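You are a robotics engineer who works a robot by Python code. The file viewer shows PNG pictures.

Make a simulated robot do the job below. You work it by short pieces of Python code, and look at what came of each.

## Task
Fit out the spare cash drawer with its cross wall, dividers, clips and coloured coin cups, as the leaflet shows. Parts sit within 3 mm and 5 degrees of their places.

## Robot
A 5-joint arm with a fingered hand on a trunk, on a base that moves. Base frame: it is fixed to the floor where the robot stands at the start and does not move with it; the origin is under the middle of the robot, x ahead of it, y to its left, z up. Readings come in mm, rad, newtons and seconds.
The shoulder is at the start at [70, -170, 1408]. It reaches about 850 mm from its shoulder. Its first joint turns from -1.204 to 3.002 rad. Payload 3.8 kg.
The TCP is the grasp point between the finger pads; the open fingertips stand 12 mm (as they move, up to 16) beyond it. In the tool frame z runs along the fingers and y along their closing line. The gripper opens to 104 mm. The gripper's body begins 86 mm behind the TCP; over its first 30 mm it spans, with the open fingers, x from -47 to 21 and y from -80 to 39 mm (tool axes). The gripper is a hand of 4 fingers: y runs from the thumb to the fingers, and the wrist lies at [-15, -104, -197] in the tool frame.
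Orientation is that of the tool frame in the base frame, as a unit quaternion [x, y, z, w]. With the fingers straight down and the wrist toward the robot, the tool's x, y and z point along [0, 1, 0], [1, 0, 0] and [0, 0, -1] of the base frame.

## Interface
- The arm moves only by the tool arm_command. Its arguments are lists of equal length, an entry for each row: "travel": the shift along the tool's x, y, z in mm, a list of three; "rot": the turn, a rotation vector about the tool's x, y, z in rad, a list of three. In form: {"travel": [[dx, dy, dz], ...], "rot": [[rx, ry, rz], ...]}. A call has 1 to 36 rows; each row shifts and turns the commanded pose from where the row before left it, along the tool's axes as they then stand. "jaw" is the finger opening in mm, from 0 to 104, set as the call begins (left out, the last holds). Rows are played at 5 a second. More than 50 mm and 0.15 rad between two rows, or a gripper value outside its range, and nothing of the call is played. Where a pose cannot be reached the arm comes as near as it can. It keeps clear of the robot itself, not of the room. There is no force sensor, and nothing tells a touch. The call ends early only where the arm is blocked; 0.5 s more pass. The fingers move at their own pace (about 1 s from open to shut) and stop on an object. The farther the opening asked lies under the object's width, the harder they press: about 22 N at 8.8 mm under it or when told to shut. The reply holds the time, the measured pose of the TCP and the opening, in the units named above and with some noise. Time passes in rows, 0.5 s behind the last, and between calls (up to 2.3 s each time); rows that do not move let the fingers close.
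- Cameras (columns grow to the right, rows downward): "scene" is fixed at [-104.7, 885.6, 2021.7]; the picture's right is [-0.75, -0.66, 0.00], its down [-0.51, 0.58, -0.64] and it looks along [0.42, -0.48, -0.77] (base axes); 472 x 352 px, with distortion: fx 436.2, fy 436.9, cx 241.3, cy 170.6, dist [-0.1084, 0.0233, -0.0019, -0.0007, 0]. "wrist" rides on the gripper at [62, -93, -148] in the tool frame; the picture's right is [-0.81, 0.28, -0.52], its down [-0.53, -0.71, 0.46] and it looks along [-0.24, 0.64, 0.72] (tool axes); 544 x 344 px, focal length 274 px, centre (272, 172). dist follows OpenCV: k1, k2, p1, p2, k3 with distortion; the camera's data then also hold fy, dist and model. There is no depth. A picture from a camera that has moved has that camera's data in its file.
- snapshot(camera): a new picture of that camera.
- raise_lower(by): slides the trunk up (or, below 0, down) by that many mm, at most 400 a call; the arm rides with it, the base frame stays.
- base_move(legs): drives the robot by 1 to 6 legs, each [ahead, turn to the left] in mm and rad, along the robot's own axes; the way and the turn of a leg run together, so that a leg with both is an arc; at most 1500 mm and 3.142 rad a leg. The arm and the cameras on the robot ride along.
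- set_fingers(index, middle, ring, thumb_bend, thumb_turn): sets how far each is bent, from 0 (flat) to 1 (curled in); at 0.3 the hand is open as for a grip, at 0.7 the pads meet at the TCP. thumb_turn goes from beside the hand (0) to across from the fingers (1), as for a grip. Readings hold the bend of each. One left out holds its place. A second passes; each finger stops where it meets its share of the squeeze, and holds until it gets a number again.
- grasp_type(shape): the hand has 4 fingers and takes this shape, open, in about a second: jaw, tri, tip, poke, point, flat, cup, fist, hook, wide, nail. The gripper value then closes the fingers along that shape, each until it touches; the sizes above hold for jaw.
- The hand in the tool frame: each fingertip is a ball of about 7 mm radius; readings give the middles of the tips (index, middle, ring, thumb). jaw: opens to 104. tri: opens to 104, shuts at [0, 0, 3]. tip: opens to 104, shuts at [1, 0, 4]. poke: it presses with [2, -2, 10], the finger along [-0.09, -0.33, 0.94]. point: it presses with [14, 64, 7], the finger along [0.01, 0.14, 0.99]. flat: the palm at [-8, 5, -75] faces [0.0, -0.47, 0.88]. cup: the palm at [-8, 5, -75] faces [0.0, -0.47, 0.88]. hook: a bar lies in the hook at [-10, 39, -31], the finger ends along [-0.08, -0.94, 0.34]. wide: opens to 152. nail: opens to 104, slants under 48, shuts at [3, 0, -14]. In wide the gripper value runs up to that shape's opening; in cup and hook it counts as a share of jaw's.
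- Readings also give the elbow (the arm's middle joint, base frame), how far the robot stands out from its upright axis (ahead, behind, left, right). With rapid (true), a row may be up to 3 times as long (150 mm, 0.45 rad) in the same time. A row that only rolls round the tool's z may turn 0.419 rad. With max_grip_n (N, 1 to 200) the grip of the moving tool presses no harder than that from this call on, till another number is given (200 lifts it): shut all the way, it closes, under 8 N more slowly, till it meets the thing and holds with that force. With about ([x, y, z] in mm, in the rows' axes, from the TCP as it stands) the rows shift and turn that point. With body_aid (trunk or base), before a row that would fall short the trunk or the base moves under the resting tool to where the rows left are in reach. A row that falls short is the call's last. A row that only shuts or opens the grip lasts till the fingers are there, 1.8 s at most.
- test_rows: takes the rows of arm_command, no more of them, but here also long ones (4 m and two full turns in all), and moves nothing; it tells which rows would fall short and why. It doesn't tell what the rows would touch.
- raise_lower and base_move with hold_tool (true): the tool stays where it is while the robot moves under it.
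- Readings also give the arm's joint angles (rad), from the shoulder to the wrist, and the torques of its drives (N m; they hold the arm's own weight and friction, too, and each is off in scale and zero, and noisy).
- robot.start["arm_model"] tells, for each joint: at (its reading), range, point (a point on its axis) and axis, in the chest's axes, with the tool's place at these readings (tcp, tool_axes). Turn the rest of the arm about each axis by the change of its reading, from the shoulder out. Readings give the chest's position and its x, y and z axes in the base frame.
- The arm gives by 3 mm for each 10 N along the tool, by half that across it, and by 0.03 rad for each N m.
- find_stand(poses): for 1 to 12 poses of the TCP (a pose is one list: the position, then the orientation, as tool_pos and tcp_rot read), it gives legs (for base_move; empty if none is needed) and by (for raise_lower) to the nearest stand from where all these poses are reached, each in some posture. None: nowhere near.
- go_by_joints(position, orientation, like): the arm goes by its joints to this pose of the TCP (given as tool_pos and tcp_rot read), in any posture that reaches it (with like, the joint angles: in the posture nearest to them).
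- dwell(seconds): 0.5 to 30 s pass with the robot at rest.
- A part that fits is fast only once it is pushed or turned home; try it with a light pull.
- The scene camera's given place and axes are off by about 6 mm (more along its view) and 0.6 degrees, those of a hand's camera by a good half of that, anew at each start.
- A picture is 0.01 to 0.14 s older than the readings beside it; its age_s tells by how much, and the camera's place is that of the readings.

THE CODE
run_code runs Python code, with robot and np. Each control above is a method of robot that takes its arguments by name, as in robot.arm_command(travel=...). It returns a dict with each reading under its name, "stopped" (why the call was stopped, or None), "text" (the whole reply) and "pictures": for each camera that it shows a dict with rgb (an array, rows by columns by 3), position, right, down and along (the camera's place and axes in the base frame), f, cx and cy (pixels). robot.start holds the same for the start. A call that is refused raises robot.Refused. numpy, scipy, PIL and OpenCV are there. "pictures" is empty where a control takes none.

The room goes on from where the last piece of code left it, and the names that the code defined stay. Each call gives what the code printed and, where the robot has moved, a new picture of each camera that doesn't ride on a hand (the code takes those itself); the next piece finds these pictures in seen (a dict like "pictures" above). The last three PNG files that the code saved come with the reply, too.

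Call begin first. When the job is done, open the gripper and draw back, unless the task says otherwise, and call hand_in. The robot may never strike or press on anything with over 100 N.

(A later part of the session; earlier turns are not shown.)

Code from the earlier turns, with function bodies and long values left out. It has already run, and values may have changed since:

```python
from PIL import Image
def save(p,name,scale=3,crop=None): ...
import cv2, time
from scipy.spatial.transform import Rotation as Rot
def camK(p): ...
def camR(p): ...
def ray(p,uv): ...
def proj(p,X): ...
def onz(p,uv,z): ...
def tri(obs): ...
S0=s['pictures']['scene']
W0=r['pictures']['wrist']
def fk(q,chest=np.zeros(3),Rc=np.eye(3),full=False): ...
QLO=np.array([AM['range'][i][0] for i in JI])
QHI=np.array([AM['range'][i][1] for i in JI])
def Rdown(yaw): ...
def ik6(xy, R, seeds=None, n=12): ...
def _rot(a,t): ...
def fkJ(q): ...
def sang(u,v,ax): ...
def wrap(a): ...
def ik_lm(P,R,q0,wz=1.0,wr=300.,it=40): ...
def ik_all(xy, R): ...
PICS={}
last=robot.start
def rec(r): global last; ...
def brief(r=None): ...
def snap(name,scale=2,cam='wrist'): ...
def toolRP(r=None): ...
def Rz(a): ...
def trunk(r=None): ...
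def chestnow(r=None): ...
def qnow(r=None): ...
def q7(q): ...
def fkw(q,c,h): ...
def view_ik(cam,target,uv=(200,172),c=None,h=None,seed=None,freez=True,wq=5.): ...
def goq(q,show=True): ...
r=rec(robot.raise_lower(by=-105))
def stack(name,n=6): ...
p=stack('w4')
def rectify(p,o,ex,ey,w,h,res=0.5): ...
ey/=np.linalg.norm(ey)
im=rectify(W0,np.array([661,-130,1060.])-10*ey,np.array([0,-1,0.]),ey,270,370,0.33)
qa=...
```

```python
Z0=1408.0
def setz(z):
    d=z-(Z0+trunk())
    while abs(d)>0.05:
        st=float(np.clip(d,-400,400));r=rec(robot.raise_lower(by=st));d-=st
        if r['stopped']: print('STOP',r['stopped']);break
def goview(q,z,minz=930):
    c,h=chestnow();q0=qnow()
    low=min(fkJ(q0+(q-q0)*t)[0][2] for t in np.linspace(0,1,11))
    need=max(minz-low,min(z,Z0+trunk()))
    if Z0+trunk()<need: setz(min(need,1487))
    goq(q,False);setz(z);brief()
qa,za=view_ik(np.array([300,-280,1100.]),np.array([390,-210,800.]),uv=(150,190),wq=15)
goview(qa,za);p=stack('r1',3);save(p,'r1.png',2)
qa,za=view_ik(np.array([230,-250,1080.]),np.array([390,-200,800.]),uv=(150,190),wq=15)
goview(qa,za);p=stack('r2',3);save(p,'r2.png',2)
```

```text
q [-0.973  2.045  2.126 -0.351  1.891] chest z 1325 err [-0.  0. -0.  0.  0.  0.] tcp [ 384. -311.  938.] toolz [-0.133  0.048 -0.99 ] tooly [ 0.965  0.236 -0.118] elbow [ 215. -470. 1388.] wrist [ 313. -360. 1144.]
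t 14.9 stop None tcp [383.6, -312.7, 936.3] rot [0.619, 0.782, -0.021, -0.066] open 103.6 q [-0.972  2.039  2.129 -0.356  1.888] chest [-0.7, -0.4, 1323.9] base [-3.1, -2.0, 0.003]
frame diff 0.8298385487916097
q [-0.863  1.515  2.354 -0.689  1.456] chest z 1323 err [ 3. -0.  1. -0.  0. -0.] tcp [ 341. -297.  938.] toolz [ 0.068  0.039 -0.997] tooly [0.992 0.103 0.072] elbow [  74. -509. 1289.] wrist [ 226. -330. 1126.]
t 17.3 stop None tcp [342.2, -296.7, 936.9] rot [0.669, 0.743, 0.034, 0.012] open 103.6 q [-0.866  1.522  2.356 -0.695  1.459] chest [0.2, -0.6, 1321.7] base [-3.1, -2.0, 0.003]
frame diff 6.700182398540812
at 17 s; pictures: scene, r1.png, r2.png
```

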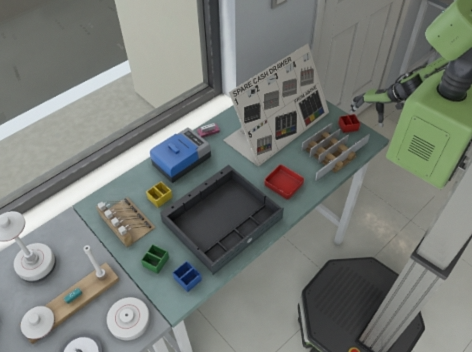

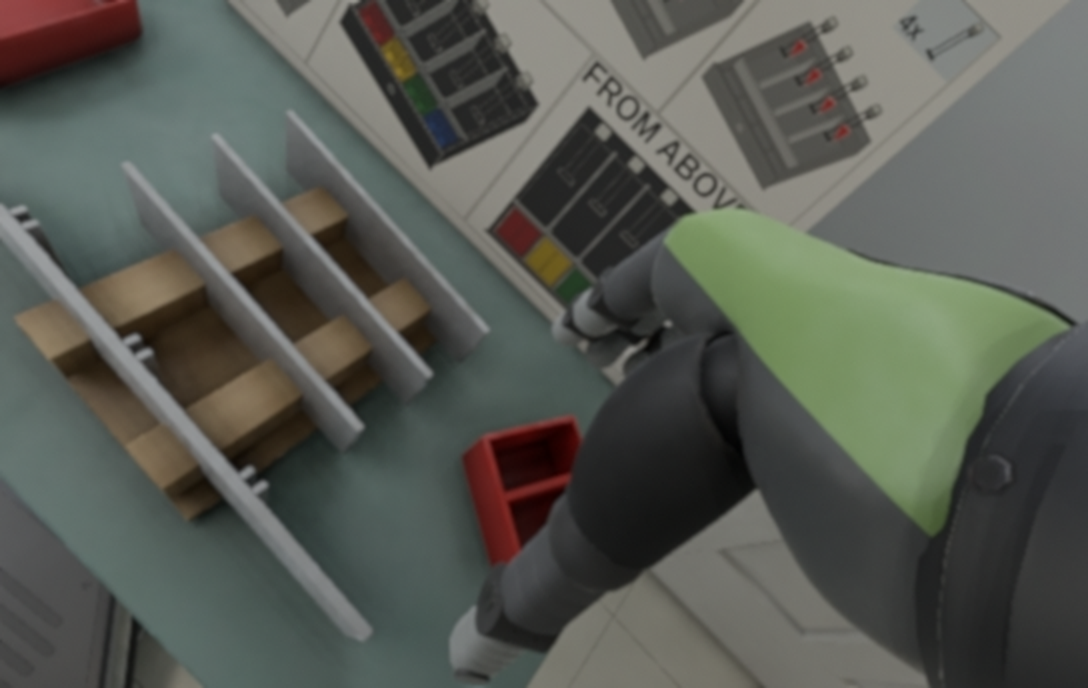

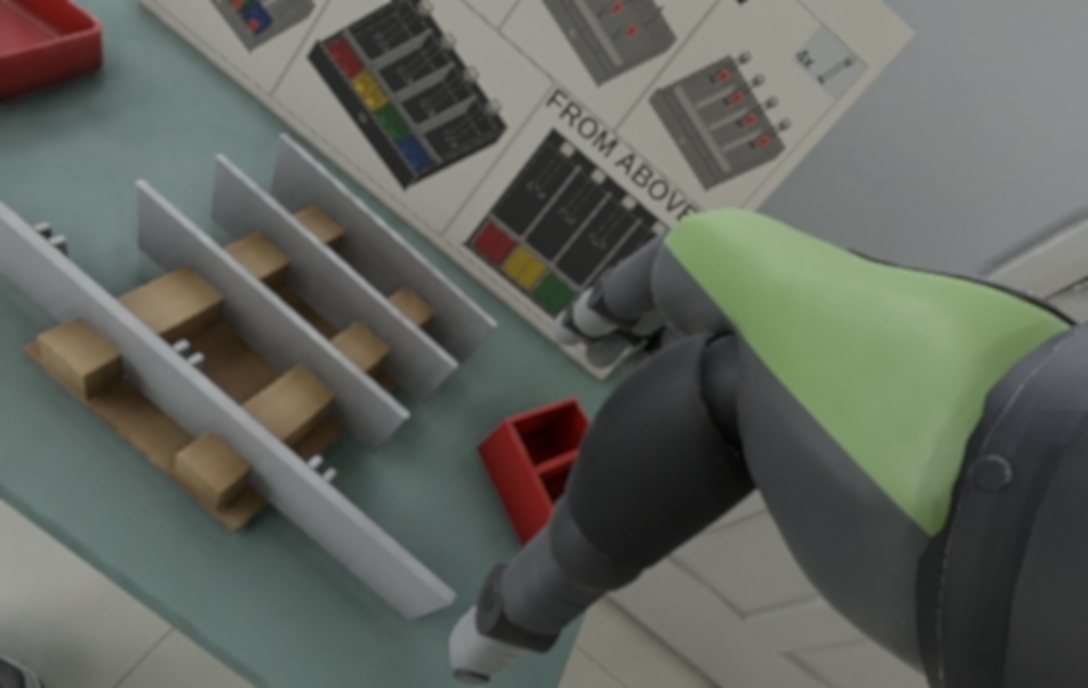

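```python
setz(1480)
def look(name,scale=2,n=3):
    rec(robot.dwell(seconds=0.5))
    ps=[robot.snapshot(camera='wrist')['pictures']['wrist'] for i in range(n)]
    p=ps[-1];p['rgb']=np.mean([x['rgb'] for x in ps],0).round().astype(np.uint8);p['state']={k:v for k,v in last.items() if k not in('pictures','text')};PICS[name]=p
    if scale: save(p,name+'.png',scale)
    return p
look('r3',0)
r=rec(robot.base_move(legs=[[0,0.6]]));brief();look('o1')
r=rec(robot.base_move(legs=[[0,0.6]]));brief();look('o2')
print(r['text'])
```

```text
t 22.6 stop None tcp [450.8, -48.5, 1093.4] rot [0.416, 0.908, 0.04, 0.0] open 103.6 q [-0.86   1.501  2.351 -0.686  1.442] chest [0.7, 0.1, 1479.6] base [1.1, 0.2, 0.611]
t 25.6 stop None tcp [399.6, 214.3, 1093.8] rot [0.129, 0.991, 0.039, -0.012] open 103.6 q [-0.86   1.501  2.353 -0.686  1.442] chest [-0.1, 0.2, 1479.9] base [-4.7, -0.0, 1.21]
t: 25.6
tool_pos: [399.6, 214.3, 1093.8]
tcp_rot: [0.129, 0.991, 0.039, -0.012]
opening: 103.6
shape: jaw
bend: [0.3, 0.3, 0.3, 0.3, 0.97]
fingertips: [[6.4, 57.7, 3.4], [-10.3, 59.0, 3.8], [-28.1, 59.0, 0.3], [0.5, -58.5, 2.2]]
joint angles: [-0.86, 1.501, 0.0, 2.353, 0.0, -0.686, 1.442]
joint torques: [3.97, 7.6, 0.05, 2.5, 0.05, 0.15, 0.08]
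elbow: [498.9, -116.3, 1442.3]
trunk travel left (down, up): [-932.0, 8.0]
robot x, y, heading: [-4.7, -0.0, 1.21]
stands out: [417.0, 272.0, 309.0, 578.0]
chest position: [-0.1, 0.2, 1479.9]
chest axes: [[0.3556, 0.9346, -0.0004], [-0.9346, 0.3556, 0.0001], [0.0002, 0.0003, 1.0]]
at 26 s; pictures: scene, o1.png, o2.png
```

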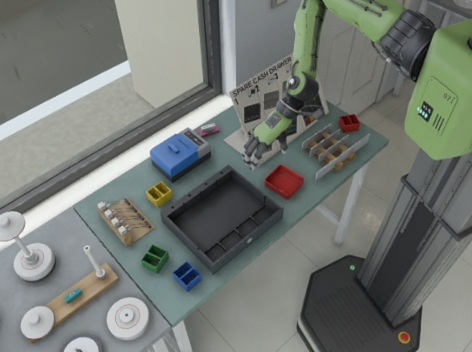

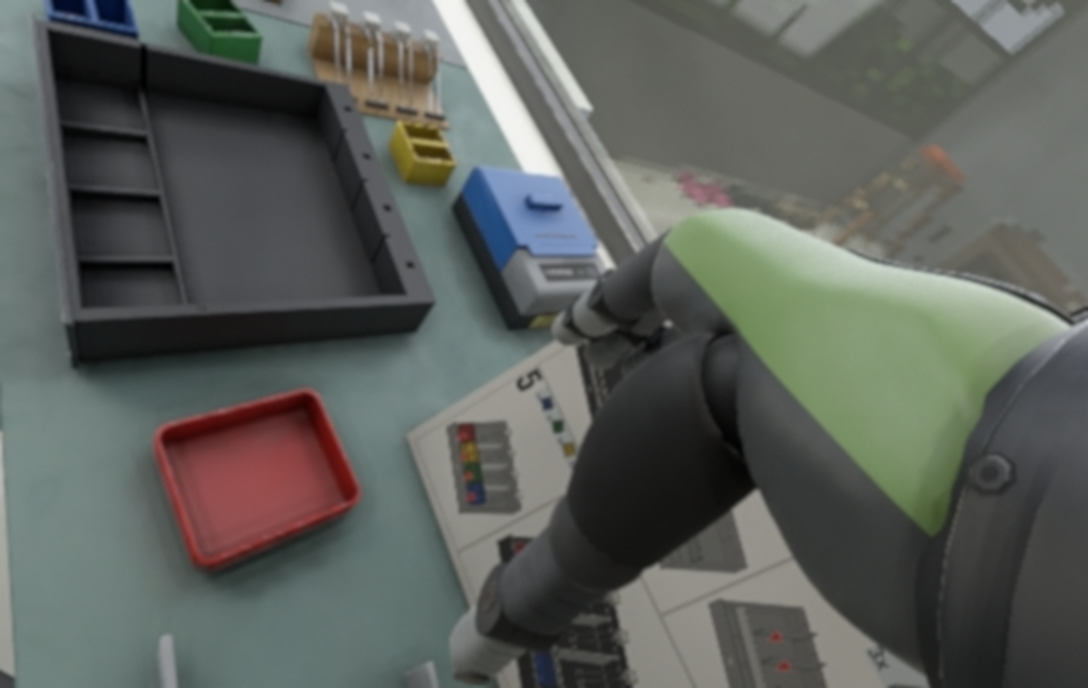

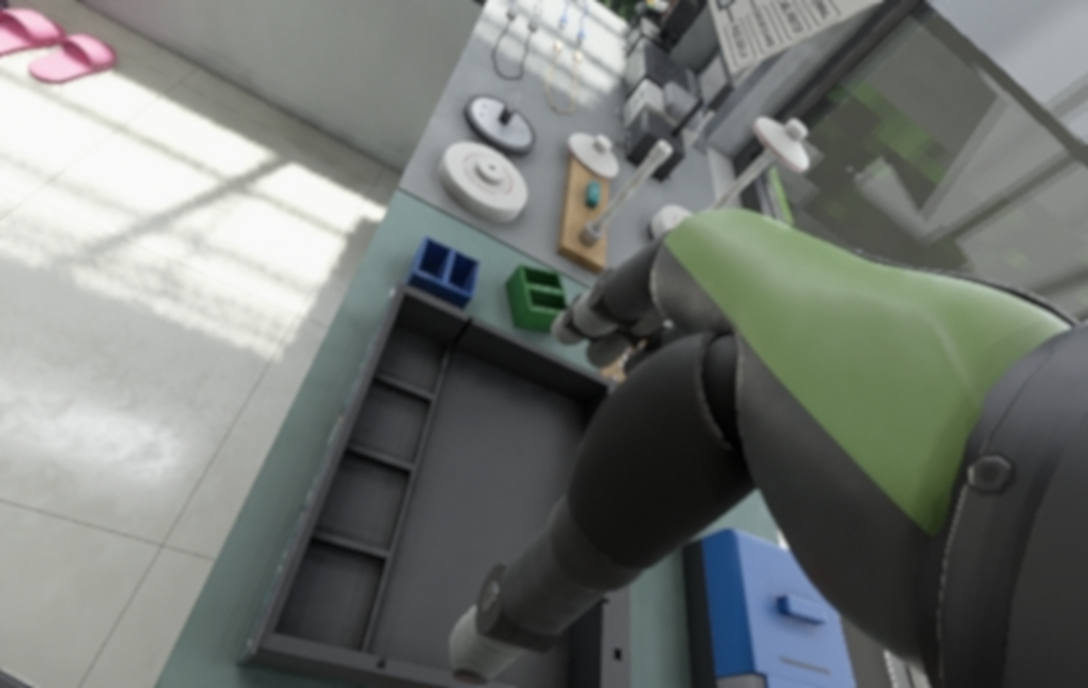

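```python
print('slipper',onz(PICS['o2'],(35,35),0),'wall',onz(PICS['o2'],(150,65),0))
def quality(q):
    P,R,J,pts=fkJ(q)
    J6=np.c_[J,[0,0,1,0,0,0]]
    Ji=np.linalg.inv(J6)
    # per 10 mm x, 10 mm y, 0.05 rad yaw: trunk change and the largest joint change
    return Ji[5,0],Ji[5,1],Ji[5,5]*0.05,np.abs(Ji[:5,0]).max()*10,np.abs(Ji[:5,1]).max()*10,np.abs(Ji[:5,5]).max()*.05,np.min(np.r_[q-QLO,QHI-q])
CAND=[]
for yaw in range(-90,121,10):
    for x in range(100,751,50):
        for y in range(-750,301,50):
            for q,z in ik_all(np.array([x,y+0.3]),Rdown(np.radians(yaw+0.01))):
                if z<-150: CAND.append((yaw,x,y,z,q,quality(q)))
print(len(CAND))
def score(c):
    a=c[5];return np.hypot(a[0],a[1])+abs(a[2])/15+10*max(a[3],a[4])+3*a[5]+max(0,0.35-a[6])*10
for yaw in range(-90,121,10):
    cs=sorted([c for c in CAND if c[0]==yaw],key=score)[:3]
    for c in cs: print(c[0],c[1],c[2],'%.0f'%c[3],c[4].round(2),np.round(c[5],2),'%.2f'%score(c))
```

```text
slipper [-426.977 1563.365    0.   ] wall [ 107.029 1741.858    0.   ]
1302
-90 250 -600 -656 [-0.16  0.65  0.91 -0.78  1.67] [-0.27 -0.57  0.25  0.03  0.09  0.03  0.87] 1.67
-90 300 -550 -606 [-0.2   0.65  1.27 -1.11  1.69] [-0.4  -0.75  0.79  0.03  0.07  0.04  0.9 ] 1.70
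-90 250 -550 -621 [-0.34  0.67  1.31 -1.04  1.78] [-0.18 -0.8  -1.78  0.03  0.07  0.03  0.82] 1.73
-80 250 -500 -569 [-0.53  0.75  1.68 -1.17  1.78] [ 0.07 -0.97 -1.99  0.04  0.06  0.03  0.62] 1.82
-80 250 -550 -616 [-0.4   0.71  1.35 -0.93  1.69] [ 0.04 -0.91 -0.87  0.03  0.07  0.04  0.75] 1.82
-80 300 -500 -566 [-0.36  0.69  1.6  -1.22  1.66] [-0.2  -0.98  1.29  0.03  0.06  0.04  0.79] 1.82
-70 250 -450 -512 [-0.68  0.86  2.   -1.28  1.8 ] [ 0.33 -1.02 -2.14  0.05  0.05  0.04  0.47] 1.87
-70 250 -500 -563 [-0.6   0.81  1.71 -1.04  1.72] [ 0.4  -1.02 -2.05  0.04  0.06  0.04  0.55] 1.97
-70 300 -450 -520 [-0.48  0.74  1.9  -1.31  1.61] [-0.02 -1.12  2.32  0.04  0.06  0.05  0.62] 1.98
-60 300 -450 -529 [-0.53  0.77  1.87 -1.15  1.51] [ 0.29 -1.12  3.43  0.04  0.06  0.05  0.63] 2.13
-60 300 -400 -472 [-0.55  0.78  2.15 -1.41  1.53] [ 0.14 -1.23  3.92  0.04  0.06  0.05  0.37] 2.22
-60 300 -500 -587 [-0.43  0.71  1.54 -0.89  1.43] [ 0.35 -1.19  5.67  0.04  0.08  0.06  0.72] 2.54
-50 100 -700 -566 [-0.78  1.    0.86  0.13  1.67] [-0.54  1.17 -1.6   0.04  0.04  0.05  0.37] 1.96
-50 300 -400 -486 [-0.6   0.81  2.1  -1.22  1.44] [ 0.57 -1.15  4.7   0.06  0.05  0.06  0.41] 2.32
-50 150 -650 -585 [-0.76  0.97  1.09 -0.11  1.64] [-1.08  1.2   0.36  0.05  0.05  0.05  0.4 ] 2.34
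-40 100 -700 -556 [-0.78  1.01  0.79  0.31  1.55] [-0.37  1.11 -4.11  0.04  0.03  0.05  0.37] 1.94
-40 150 -650 -580 [-0.76  0.98  1.03  0.06  1.52] [-0.74  0.97 -2.92  0.04  0.03  0.05  0.39] 1.96
-40 150 -700 -532 [-0.84  1.12  0.95  0.17  1.67] [-0.55  0.97 -2.1   0.03  0.03  0.05  0.31] 2.10
-30 150 -650 -567 [-0.8   1.02  1.    0.21  1.42] [-0.56  0.85 -4.35  0.03  0.03  0.04  0.35] 1.76
-30 200 -600 -569 [-0.8   1.03  1.25 -0.04  1.43] [-0.87  0.66 -3.04  0.03  0.03  0.04  0.35] 1.78
-30 100 -650 -590 [-0.75  0.92  0.83  0.36  1.32] [-0.35  0.96 -6.13  0.04  0.03  0.04  0.4 ] 1.91
-20 150 -600 -587 [-0.81  0.96  1.08  0.24  1.23] [-0.54  0.69 -5.98  0.03  0.02  0.04  0.35] 1.74
-20 100 -600 -610 [-0.78  0.87  0.92  0.38  1.13] [-0.35  0.78 -7.46  0.03  0.02  0.03  0.38] 1.79
-20 200 -550 -583 [-0.81  0.97  1.33 -0.01  1.24] [-0.83  0.5  -5.34  0.03  0.02  0.04  0.34] 1.84
-10 100 -500 -643 [-0.82  0.74  1.13  0.28  0.87] [ -0.43   0.51 -10.44   0.03   0.02   0.04   0.34] 1.96
-10 100 -550 -616 [-0.84  0.84  1.05  0.38  0.98] [-0.35  0.58 -8.11  0.03  0.02  0.03  0.31] 1.97
-10 150 -550 -595 [-0.85  0.93  1.2   0.24  1.07] [-0.51  0.5  -6.72  0.03  0.02  0.03  0.3 ] 2.06
0 400 -450 -418 [-0.93  1.73  1.82 -0.25  1.73] [-0.72 -0.17  0.04  0.04  0.03  0.05  0.23] 2.52
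0 350 -500 -459 [-0.93  1.52  1.65 -0.08  1.52] [-0.75  0.03 -0.75  0.04  0.04  0.05  0.23] 2.54
0 450 -400 -373 [-0.93  2.01  1.92 -0.35  2.01] [-0.6  -0.26 -1.47  0.04  0.03  0.06  0.23] 2.55
10 450 -300 -326 [-0.85  2.23  2.16 -0.46  2.09] [-0.57 -0.58 -1.96  0.04  0.04  0.06  0.3 ] 1.99
10 500 -350 -315 [-0.85  2.24  1.91 -0.21  2.11] [-0.78 -0.33 -4.31  0.03  0.03  0.05  0.3 ] 2.09
10 450 -350 -351 [-0.88  2.07  2.02 -0.33  1.93] [-0.68 -0.43 -1.1   0.04  0.03  0.05  0.28] 2.15
20 450 -300 -321 [-0.81  2.17  2.11 -0.29  1.9 ] [-0.79 -0.65 -1.27  0.04  0.03  0.05  0.34] 1.72
20 500 -350 -301 [-0.8   2.2   1.86 -0.04  1.94] [-1.04 -0.38 -4.    0.03  0.03  0.05  0.35] 1.85
20 450 -350 -348 [-0.85  2.04  1.97 -0.16  1.76] [-0.84 -0.42 -1.2   0.04  0.03  0.05  0.3 ] 2.00
30 450 -300 -316 [-0.79  2.14  2.06 -0.12  1.74] [-0.98 -0.67 -1.64  0.04  0.03  0.05  0.36] 1.81
30 450 -350 -342 [-0.83  2.03  1.9   0.01  1.63] [-0.98 -0.39 -1.88  0.03  0.03  0.05  0.32] 2.00
30 500 -400 -299 [-0.8   2.11  1.65  0.28  1.71] [-1.32 -0.11 -4.96  0.03  0.03  0.05  0.35] 2.13
40 450 -300 -309 [-0.77  2.15  2.    0.05  1.61] [-1.17 -0.67 -2.52  0.04  0.03  0.05  0.38] 2.02
40 450 -350 -334 [-0.83  2.05  1.84  0.18  1.51] [-1.12 -0.36 -2.74  0.03  0.03  0.05  0.32] 2.08
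40 400 -300 -359 [-0.86  1.98  2.08 -0.07  1.43] [-0.88 -0.62 -0.67  0.04  0.03  0.05  0.29] 2.23
50 400 -250 -317 [-0.78  2.14  2.18 -0.03  1.46] [-1.07 -0.98 -1.36  0.04  0.03  0.05  0.33] 2.23
50 450 -350 -323 [-0.82  2.08  1.78  0.35  1.4 ] [-1.27 -0.33 -3.6   0.03  0.03  0.05  0.33] 2.23
50 450 -300 -298 [-0.76  2.17  1.93  0.23  1.5 ] [-1.37 -0.69 -3.63  0.04  0.03  0.05  0.39] 2.28
60 400 -250 -310 [-0.78  2.17  2.12  0.14  1.35] [-1.23 -1.01 -2.48  0.04  0.03  0.05  0.38] 2.27
60 450 -350 -309 [-0.82  2.13  1.72  0.52  1.29] [-1.45 -0.32 -4.32  0.03  0.03  0.05  0.33] 2.44
60 400 -300 -349 [-0.87  2.07  1.96  0.25  1.22] [-1.06 -0.57 -2.2   0.03  0.03  0.04  0.28] 2.50
70 400 -250 -300 [-0.77  2.22  2.06  0.3   1.25] [-1.43 -1.1  -3.52  0.04  0.03  0.05  0.34] 2.62
70 400 -300 -340 [-0.88  2.13  1.9   0.4   1.12] [-1.18 -0.58 -2.6   0.03  0.03  0.04  0.27] 2.69
70 450 -350 -294 [-0.82  2.18  1.65  0.68  1.19] [-1.69 -0.34 -4.72  0.04  0.03  0.05  0.33] 2.74
80 400 -300 -331 [-0.89  2.19  1.85  0.54  1.02] [-1.31 -0.62 -2.61  0.03  0.03  0.04  0.26] 2.93
80 350 -250 -351 [-0.92  2.17  2.09  0.28  0.99] [-1.02 -0.89 -1.78  0.03  0.04  0.04  0.23] 3.09
80 450 -350 -277 [-0.83  2.23  1.59  0.83  1.09] [-1.99 -0.4  -4.58  0.04  0.03  0.04  0.32] 3.16
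90 400 -300 -323 [-0.9   2.26  1.8   0.66  0.92] [-1.46 -0.71 -2.07  0.04  0.03  0.03  0.25] 3.23
90 350 -250 -345 [-0.93  2.24  2.04  0.4   0.89] [-1.12 -0.97 -1.76  0.03  0.04  0.03  0.22] 3.31
90 300 -200 -339 [-0.92  2.25  2.3   0.16  0.9 ] [-0.96 -1.39 -1.91  0.03  0.04  0.04  0.22] 3.67
100 350 -250 -340 [-0.94  2.32  2.    0.51  0.8 ] [-1.24 -1.1  -1.26  0.04  0.04  0.03  0.21] 3.59
100 400 -300 -318 [-0.93  2.33  1.75  0.78  0.81] [-1.59 -0.82 -0.77  0.04  0.03  0.03  0.22] 3.61
100 300 -200 -331 [-0.91  2.34  2.26  0.28  0.82] [-1.09 -1.59 -2.29  0.04  0.05  0.03  0.23] 3.90
110 350 -250 -337 [-0.96  2.41  1.96  0.61  0.69] [-1.33 -1.27 -0.13  0.04  0.04  0.03  0.16] 4.24
110 400 -300 -319 [-0.97  2.4   1.7   0.87  0.68] [-1.65 -0.95  1.38  0.04  0.03  0.04  0.16] 4.41
110 300 -250 -389 [-1.11  2.33  2.03  0.44  0.56] [-0.83 -0.94  0.55  0.03  0.04  0.03  0.04] 4.84
120 250 -200 -368 [-1.09  2.46  2.27  0.26  0.51] [-0.79 -1.63 -0.52  0.04  0.05  0.03  0.06] 5.33
120 400 -300 -328 [-1.03  2.48  1.65  0.93  0.55] [-1.61 -1.05  4.25  0.04  0.04  0.04  0.09] 5.39
120 300 -250 -393 [-1.15  2.43  2.    0.5   0.46] [-0.85 -1.06  1.79  0.03  0.04  0.03  0.  ] 5.42
at 26 s; pictures: none, as the robot has not moved
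```

```python
r=rec(robot.base_move(legs=[[0,-0.3]]));look('o3',0)
qa,za=view_ik(np.array([400,100,1080.]),np.array([520,290,780.]),uv=(150,170),wq=15)
qb,zb=view_ik(np.array([480,100,1080.]),np.array([540,290,780.]),uv=(150,170),wq=15)
qc,zc=view_ik(np.array([340,160,1080.]),np.array([520,290,780.]),uv=(150,170),wq=15)
```

```text
q [-0.762  2.081  2.289 -0.72   1.782] chest z 1262 err [ 0. -2. -0.  0.  0.  0.] tcp [530. 160. 963.] toolz [ 0.253  0.033 -0.967] tooly [0.409 0.902 0.138] elbow [ 493. -125. 1361.] wrist [ 450.   53. 1142.]
q [-0.751  2.121  1.973 -0.238  1.772] chest z 1246 err [-1. -1. -0.  0.  0.  0.] tcp [587. 175. 950.] toolz [ 0.156  0.043 -0.987] tooly [0.289 0.953 0.088] elbow [ 492. -115. 1356.] wrist [ 540.   63. 1138.]
q [-1.07   2.516  2.39  -1.175  2.511] chest z 1292 err [ 11. -25.  -2.  -1.   3.   1.] tcp [491. 157. 958.] toolz [ 0.227 -0.009 -0.974] tooly [0.681 0.717 0.152] elbow [ 490.   30. 1399.] wrist [ 386.   74. 1137.]
at 28 s; pictures: scene
```

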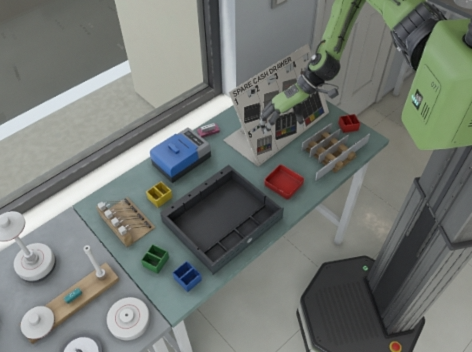

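```python
def T2(*a):
    obs=[(PICS[a[i]],np.array(a[i+1])/2-0.25) for i in range(0,len(a),2)]
    X,e=tri(obs);print(X.round(1),[tuple(float(v) for v in x) for x in e]);return X
T2('w2',(113,520),'w4',(92,357),'o1',(407,437))
T2('w0',(333,412),'w1',(314,445),'r2',(601,379))
T2('w0',(612,18),'w1',(545,118),'r2',(915,35))
print('top left', onz(PICS['w2'],(265/2,243/2),1050))
print('plates')
T2('r1',(126,163),'r2',(140,181),'w4',(5,630))
T2('r1',(216,135),'r2',(220,155),'w4',(113,560))
T2('r1',(291,112),'r2',(283,134),'w4',(196,505),'w2',(193,664))
T2('r1',(360,430),'r2',(408,416))
T2('r1',(429,376),'r2',(455,366),'w1',(60,497),'w0',(42,453))
T2('r1',(487,331),'r2',(494,324),'w1',(127,436),'w0',(121,391))
T2('r1',(366,635),'r2',(452,598))
print('drawer')
T2('o1',(410,265),'o2',(618,654),'w2',(37,380))
T2('o1',(66,322),'o2',(245,655))
T2('o1',(35,18),'o2',(397,287))
save(PICS['o3'],'o3.png',2);save(PICS['r3'],'r3.png',2)
```

```text
[555.7  55.3 807.2] [(0.1, 0.0), (-0.1, -0.1), (-0.1, -0.0)]
[ 527.2 -362.3  804.5] [(0.0, 0.3), (0.0, -0.1), (-0.0, -0.1)]
[ 673.2 -371.4 1065.3] [(0.4, -0.0), (0.1, 0.8), (-0.3, -0.8)]
top left [ 724.675   58.796 1050.   ]
plates
[398.5 -96.  851.6] [(-0.1, -0.8), (-0.9, -0.1), (1.2, 0.7)]
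[ 439.5 -102.9  852.8] [(-0.3, -0.8), (-0.6, -0.0), (1.0, 0.5)]
[ 482.4 -107.6  851. ] [(-0.4, -0.9), (-0.6, 0.3), (0.9, 0.1), (0.1, 0.2)]
[ 373.6 -257.9  856.3] [(0.1, 0.1), (-0.1, -0.1)]
[ 418.5 -263.2  849.7] [(1.0, -0.1), (-0.3, 0.3), (0.8, -1.4), (-1.9, 1.5)]
[ 460.3 -268.3  850.7] [(0.5, -0.5), (-0.2, 0.3), (0.5, 0.2), (-0.8, -0.0)]
[ 316.3 -314.8  854.5] [(0.2, 0.4), (-0.2, -0.3)]
drawer
[606.1 200.9 856.5] [(0.2, 0.3), (-0.1, -0.1), (-0.2, -0.2)]
[350.4 176.2 862.8] [(-1.4, 0.3), (1.4, 0.0)]
[379.9 464.5 867.5] [(-1.2, 0.0), (0.8, 0.1)]
at 28 s; pictures: o3.png, r3.png
```

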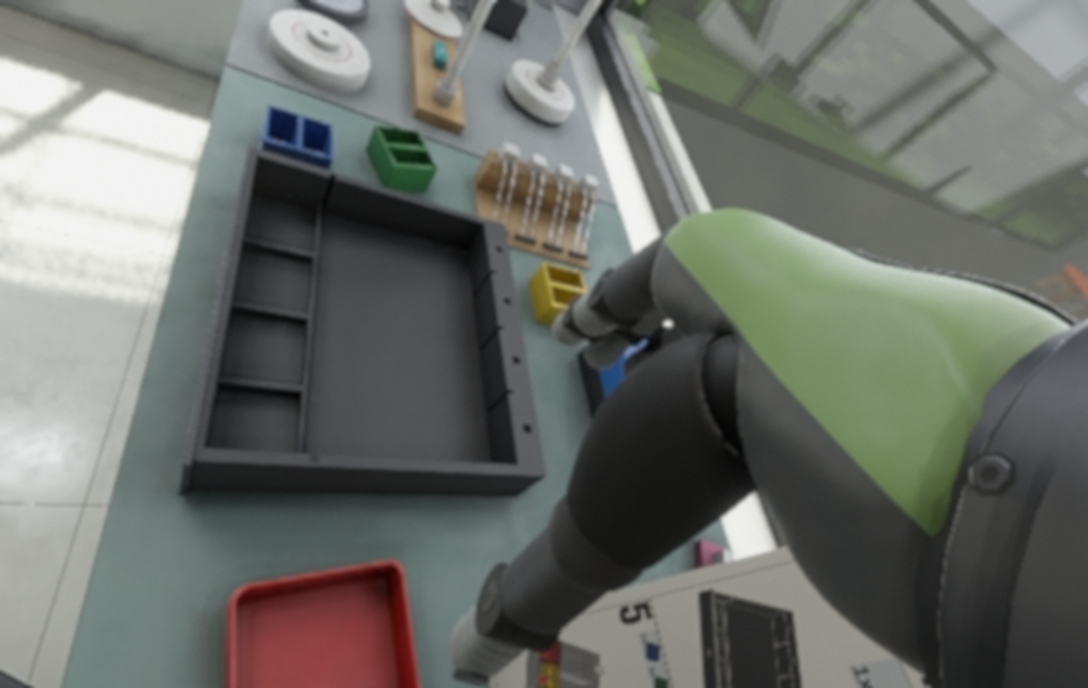

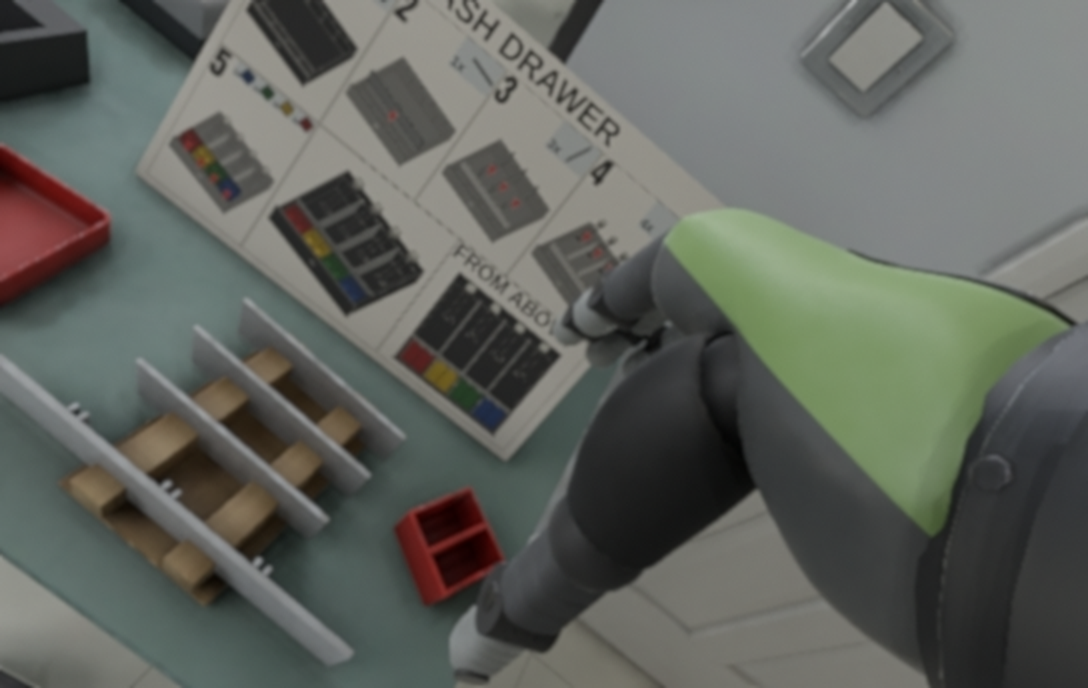

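```python
HS=[((-10,60,0),25),((0,-60,0),12),((-10,60,-40),32),((0,-45,-45),22),((-12,20,-85),42),((-12,-25,-105),45),((-15,-60,-145),42),((-15,-104,-197),45),((62,-93,-148),28)]
LF0=np.array([556,55,805.]);LFa=np.array([527-556,-417,0.]);LFb=np.array([146,-9,260.])
def body_pts(q,c,h):
    P,R,pts=fkw(q,c,h)
    X=[P+R@np.array(a) for a,_ in HS];rad=[b for _,b in HS]
    for t in np.linspace(0,1,6): X.append(pts[3]+(pts[2]-pts[3])*t);rad.append(55)
    for t in np.linspace(0,1,5): X.append(pts[1]+(pts[2]-pts[1])*t);rad.append(70)
    return np.array(X),np.array(rad)
def leafdist(q,c,h):
    X,rad=body_pts(q,c,h)
    a=np.clip((X-LF0)@LFa/(LFa@LFa),0,1);b=np.clip((X-LF0)@LFb/(LFb@LFb),0,1)
    return (np.linalg.norm(X-(LF0+a[:,None]*LFa+b[:,None]*LFb),axis=1)-rad).min()
def clear(q,z,c=None,h=None):
    if c is None:c,h=chestnow()
    cc=np.array([c[0],c[1],z]);X,rad=body_pts(q,cc,h)
    return dict(leaf=round(leafdist(q,cc,h)),low=round((X[:,2]-rad).min()))
qa,za=view_ik(np.array([400,120,1070.]),np.array([500,300,830.]),uv=(150,170),wq=15);print(clear(qa,za))
qb,zb=view_ik(np.array([500,150,1060.]),np.array([560,300,830.]),uv=(150,170),wq=15);print(clear(qb,zb))
goview(qa,za);look('d1')
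goview(qb,zb,minz=940);look('d2')
```

```text
q [-0.674  2.151  2.304 -0.689  1.875] chest z 1218 err [ 0. -2. -0.  0.  0.  0.] tcp [529. 190. 958.] toolz [ 0.256  0.109 -0.961] tooly [0.395 0.895 0.207] elbow [ 486. -114. 1345.] wrist [ 451.   69. 1129.]
{'leaf': 129, 'low': 934}
q [-0.709  2.322  1.892 -0.187  2.013] chest z 1175 err [-2. -2. -0.  0. -0.  0.] tcp [614. 221. 935.] toolz [ 0.18   0.056 -0.982] tooly [0.342 0.933 0.116] elbow [ 479.  -65. 1332.] wrist [ 557.  107. 1118.]
{'leaf': 105, 'low': 916}
t 33.5 stop None tcp [530.8, 190.3, 958.6] rot [0.213, 0.967, 0.08, 0.115] open 103.6 q [-0.677  2.161  2.302 -0.688  1.881] chest [0.6, 0.5, 1218.9] base [1.8, -0.9, 0.906]
t 36.6 stop None tcp [614.6, 221.9, 935.1] rot [0.18, 0.979, 0.043, 0.085] open 103.6 q [-0.714  2.33   1.89  -0.188  2.021] chest [-0.3, 0.1, 1175.4] base [1.8, -0.9, 0.906]
at 37 s; pictures: scene, d1.png, d2.png
```

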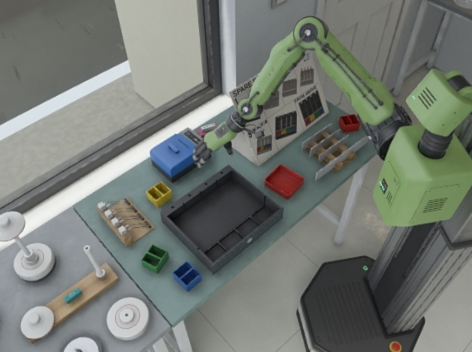

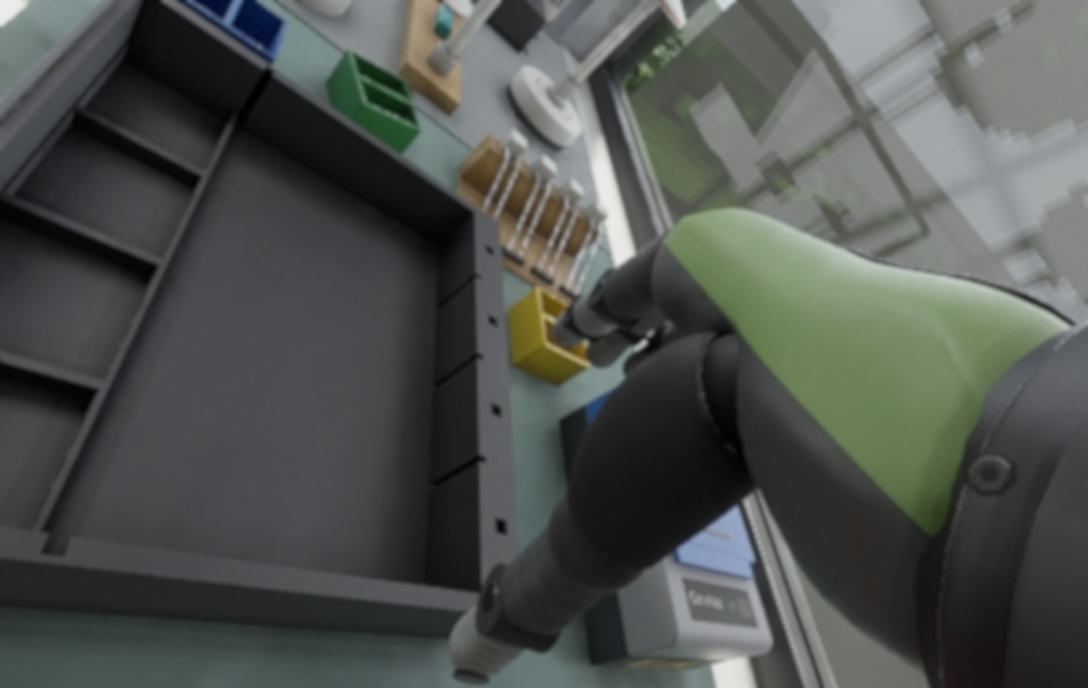

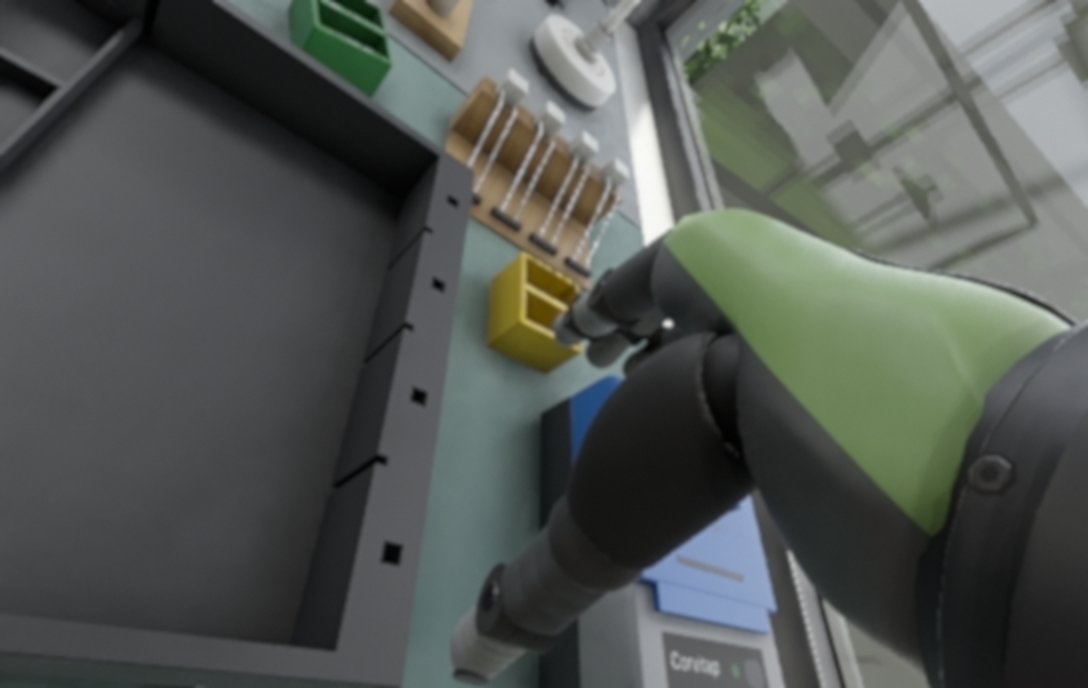

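```python
print('leg foot',onz(S0,(1015/3,728/3),0),'table corners',[onz(S0,np.array(u)/3,800).round(0) for u in [(1165,425),(518,978),(220,620)]])
o,v=ray(S0,(1187/3,402/3))
for y in (80,130,180): print('chest corner',o+v*(y-o[1])/v[1])
print('base corners',[onz(S0,np.array(u)/3,200).round(0) for u in [(906,885),(985,778),(1120,772),(915,1020),(1272,985)]])
print('lamps');T2('o2',(660,150),'o3',(490,-10));T2('o2',(592,235),'o3',(445,92),'d1',(443,55))
qc,zc=view_ik(np.array([370,90,1060.]),np.array([420,270,830.]),uv=(150,170),wq=15);print(clear(qc,zc))
goview(qc,zc,minz=940);look('d3')
```

```text
leg foot [ 290.567 -340.155    0.   ] table corners [array([ 237., -364.,  800.]), array([333., 687., 800.]), array([896., 634., 800.])]
chest corner [ 104.882   80.    1268.55 ]
chest corner [  91.875  130.    1315.295]
chest corner [  78.867  180.    1362.039]
base corners [array([223., 111., 200.]), array([ 237., -113.,  200.]), array([  80., -262.,  200.]), array([ 92., 264., 200.]), array([-271., -109.,  200.])]
lamps
[623.5 730.  975.7] [(-0.5, 0.3), (0.5, -0.4)]
[611.4 698.4 844.7] [(-0.5, -0.2), (-0.3, 0.1), (1.0, 0.4)]
q [-0.687  1.993  2.368 -0.606  1.75 ] chest z 1219 err [ 1.  1.  0. -0. -0. -0.] tcp [478. 175. 935.] toolz [ 0.119  0.138 -0.983] tooly [0.343 0.924 0.171] elbow [ 489. -152. 1308.] wrist [ 433.   46. 1112.]
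{'leaf': 147, 'low': 912}
t 40.4 stop None tcp [479.1, 173.9, 935.0] rot [0.179, 0.98, 0.079, 0.047] open 103.6 q [-0.688  1.986  2.367 -0.607  1.74 ] chest [0.7, -0.7, 1221.2] base [1.8, -0.9, 0.906]
at 41 s; pictures: scene, d3.png
```

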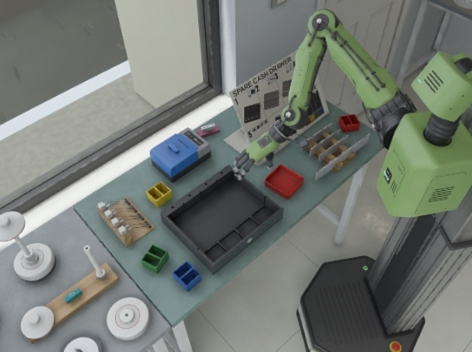

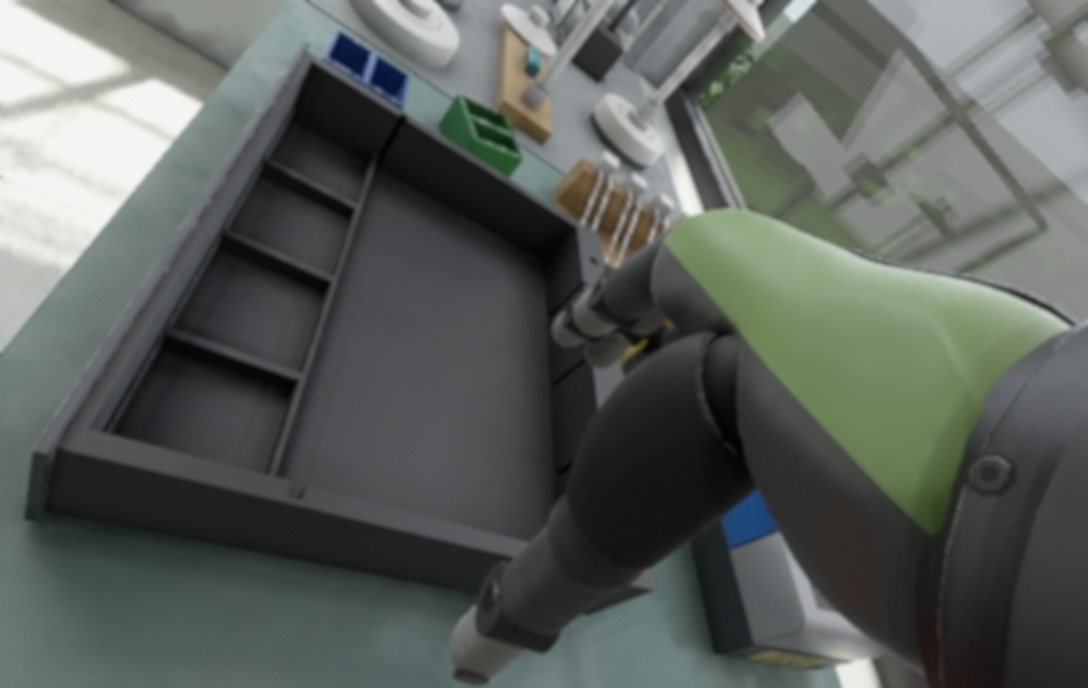

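```python
def basepose():
    c,h=chestnow();return np.array([c[0],c[1],h])
def drive(x,y,h,tol=8,maxit=3,show=True):
    for it in range(maxit):
        b=basepose();d=np.array([x,y])-b[:2];L=np.linalg.norm(d)
        if L>tol:
            a=np.arctan2(d[1],d[0]);best=None
            for aa,sg in((a,1),(wrap(a+np.pi),-1)):
                t1=wrap(aa-b[2]);t2=wrap(h-aa);cost=abs(t1)+abs(t2)+(10 if not(-0.9<aa<2.3) else 0)
                if best is None or cost<best[0]:best=(cost,t1,t2,sg)
            _,t1,t2,sg=best
            legs=[[0,float(t1)],[float(sg*L),0],[0,float(t2)]]
        elif abs(wrap(h-b[2]))>0.01: legs=[[0,float(wrap(h-b[2]))]]
        else: break
        legs=[l for l in legs if abs(l[0])>0.5 or abs(l[1])>0.002]
        r=rec(robot.base_move(legs=legs))
        if show:print('legs',np.round(legs,2).tolist(),'->',basepose(),r['stopped'])
        if r['stopped']: break
        tol=max(tol,25)
setz(1480)
drive(-30,600,0.0);brief()
look('o4')
```

```text
legs [[0.0, 0.71], [600.29, 0.0], [0.0, -1.62]] -> [-30.2 598.4  -0. ] None
t 53.8 stop None tcp [403.4, 330.5, 1194.3] rot [0.59, 0.802, 0.051, 0.077] open 103.6 q [-0.686  1.988  2.368 -0.609  1.744] chest [-30.2, 598.4, 1478.9] base [-31.4, 599.6, 0.002]
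at 54 s; pictures: scene, o4.png
```

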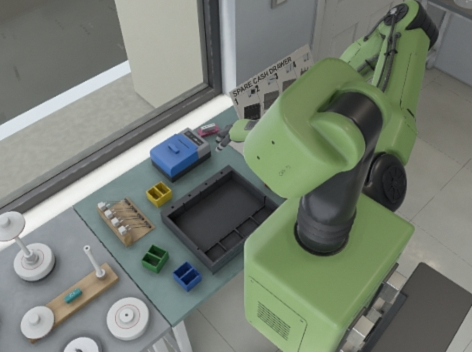

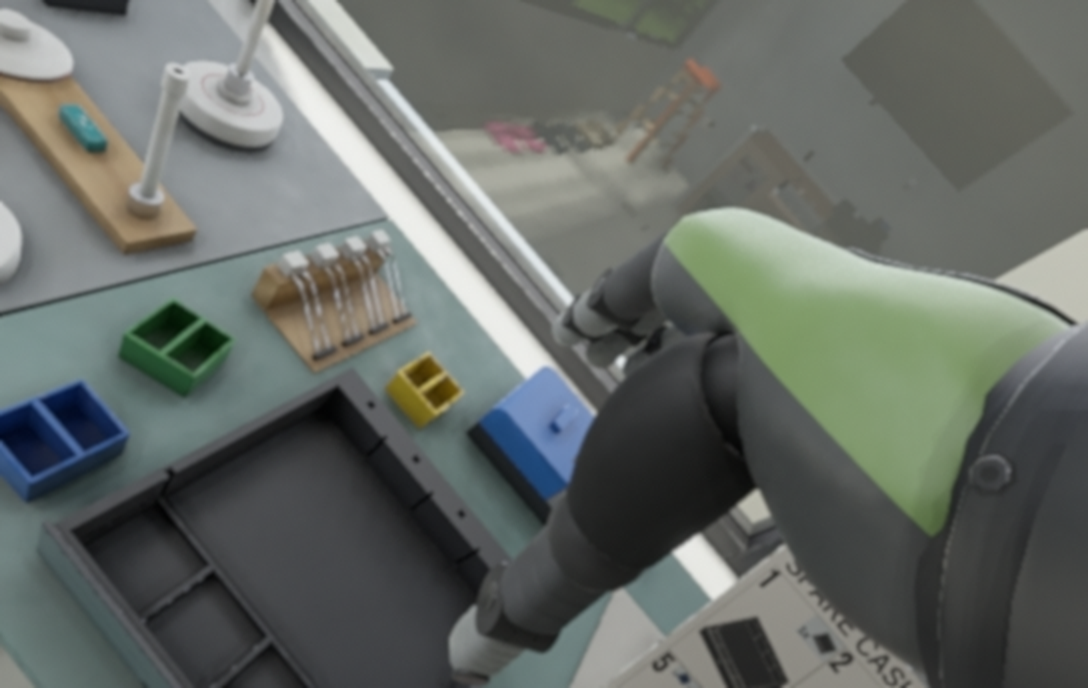

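```python
def solve(P,R,c=None,h=None,near=None):
    if c is None:c,h=chestnow()
    Z=Rz(h);p=Z.T@(np.array(P,float)-np.r_[c[:2],0]);S=ik_all(p[:2],Z.T@R)
    if not S:return None
    near=np.array([-0.85,2.,2.,-0.2,1.7]) if near is None else near
    q,z=min(S,key=lambda s:np.abs(s[0]-near).sum());return q,p[2]-z
for nm,P,yw in (('d4',[440,200,930],-3),('d5',[500,230,950],10)):
    q,z=solve(P,Rdown(np.radians(yw)));print(q,z,clear(q,z))
    goview(q,z,minz=940);look(nm)
```

```text
[-0.945  2.106  1.894 -0.36   2.149] 1293.6727351441589 {'leaf': 149, 'low': 905}
t 58.4 stop None tcp [442.0, 201.4, 928.9] rot [0.726, 0.688, -0.002, 0.0] open 103.6 q [-0.948  2.11   1.894 -0.363  2.152] chest [-30.3, 600.3, 1294.8] base [-31.4, 599.6, 0.002]
[-0.841  2.285  1.78  -0.071  2.151] 1245.383070897175 {'leaf': 166, 'low': 925}
t 62.2 stop None tcp [501.2, 229.6, 949.5] rot [0.643, 0.766, 0.0, 0.002] open 103.6 q [-0.841  2.29   1.78  -0.072  2.154] chest [-29.6, 599.8, 1245.0] base [-31.4, 599.6, 0.002]
at 63 s; pictures: scene, d4.png, d5.png
```

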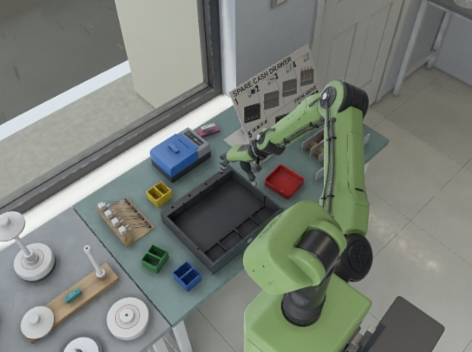

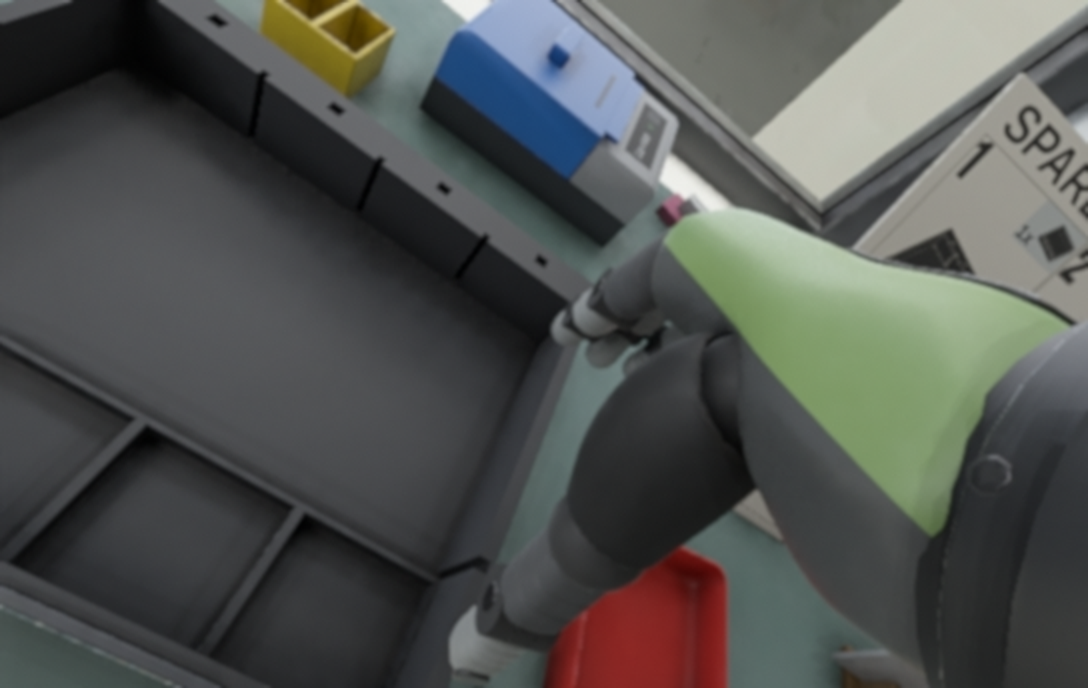

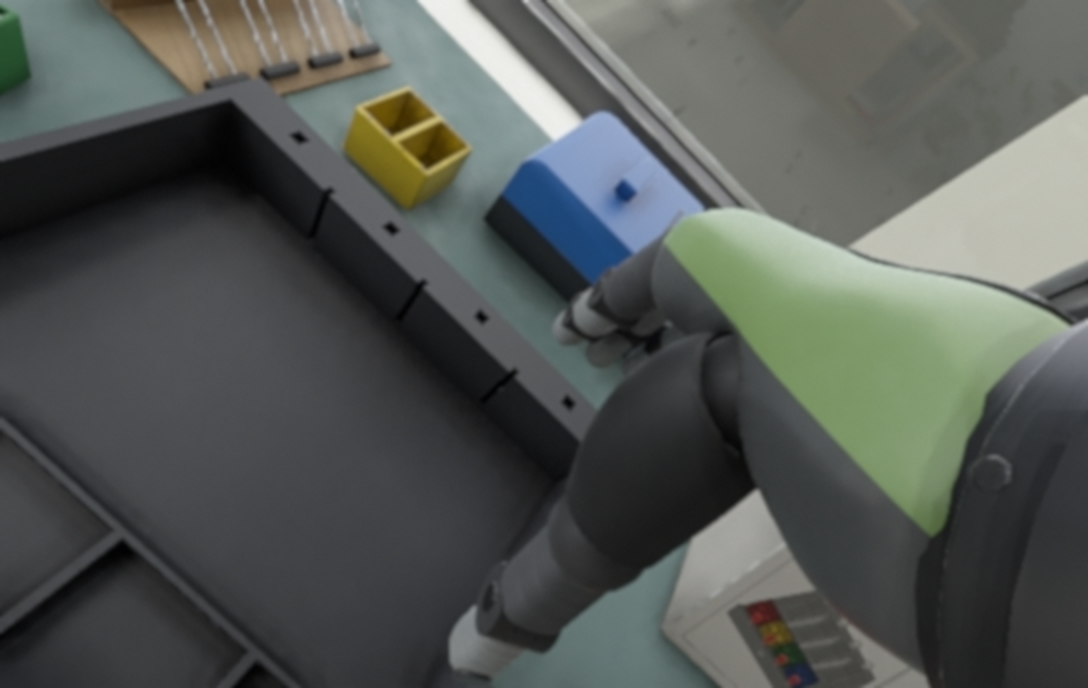

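```python
setz(1290)
drive(-30,600,0.3)
for nm,P,yw in (('d6',[470,360,940],22),('d7',[540,470,960],35)):
    q,z=solve(P,Rdown(np.radians(yw)));print(q,z,clear(q,z))
    goview(q,z,minz=940);look(nm)
```

```text
legs [[0.0, 0.3]] -> [-30.8   598.9     0.298] None
[-0.912  1.859  2.031 -0.407  1.791] 1329.9419961179724 {'leaf': 305, 'low': 915}
t 68.6 stop None tcp [471.2, 359.8, 939.9] rot [0.56, 0.829, 0.003, 0.002] open 103.6 q [-0.908  1.85   2.035 -0.414  1.782] chest [-30.5, 598.4, 1328.9] base [-28.7, 603.6, 0.298]
[-0.743  2.396  2.006 -0.158  2.163] 1225.9595978628736 {'leaf': 378, 'low': 935}
t 72.6 stop None tcp [538.6, 470.2, 959.4] rot [0.462, 0.887, -0.001, -0.003] open 103.6 q [-0.747  2.396  2.004 -0.155  2.166] chest [-30.3, 599.9, 1227.1] base [-28.7, 603.6, 0.298]
at 73 s; pictures: scene, d6.png, d7.png
```

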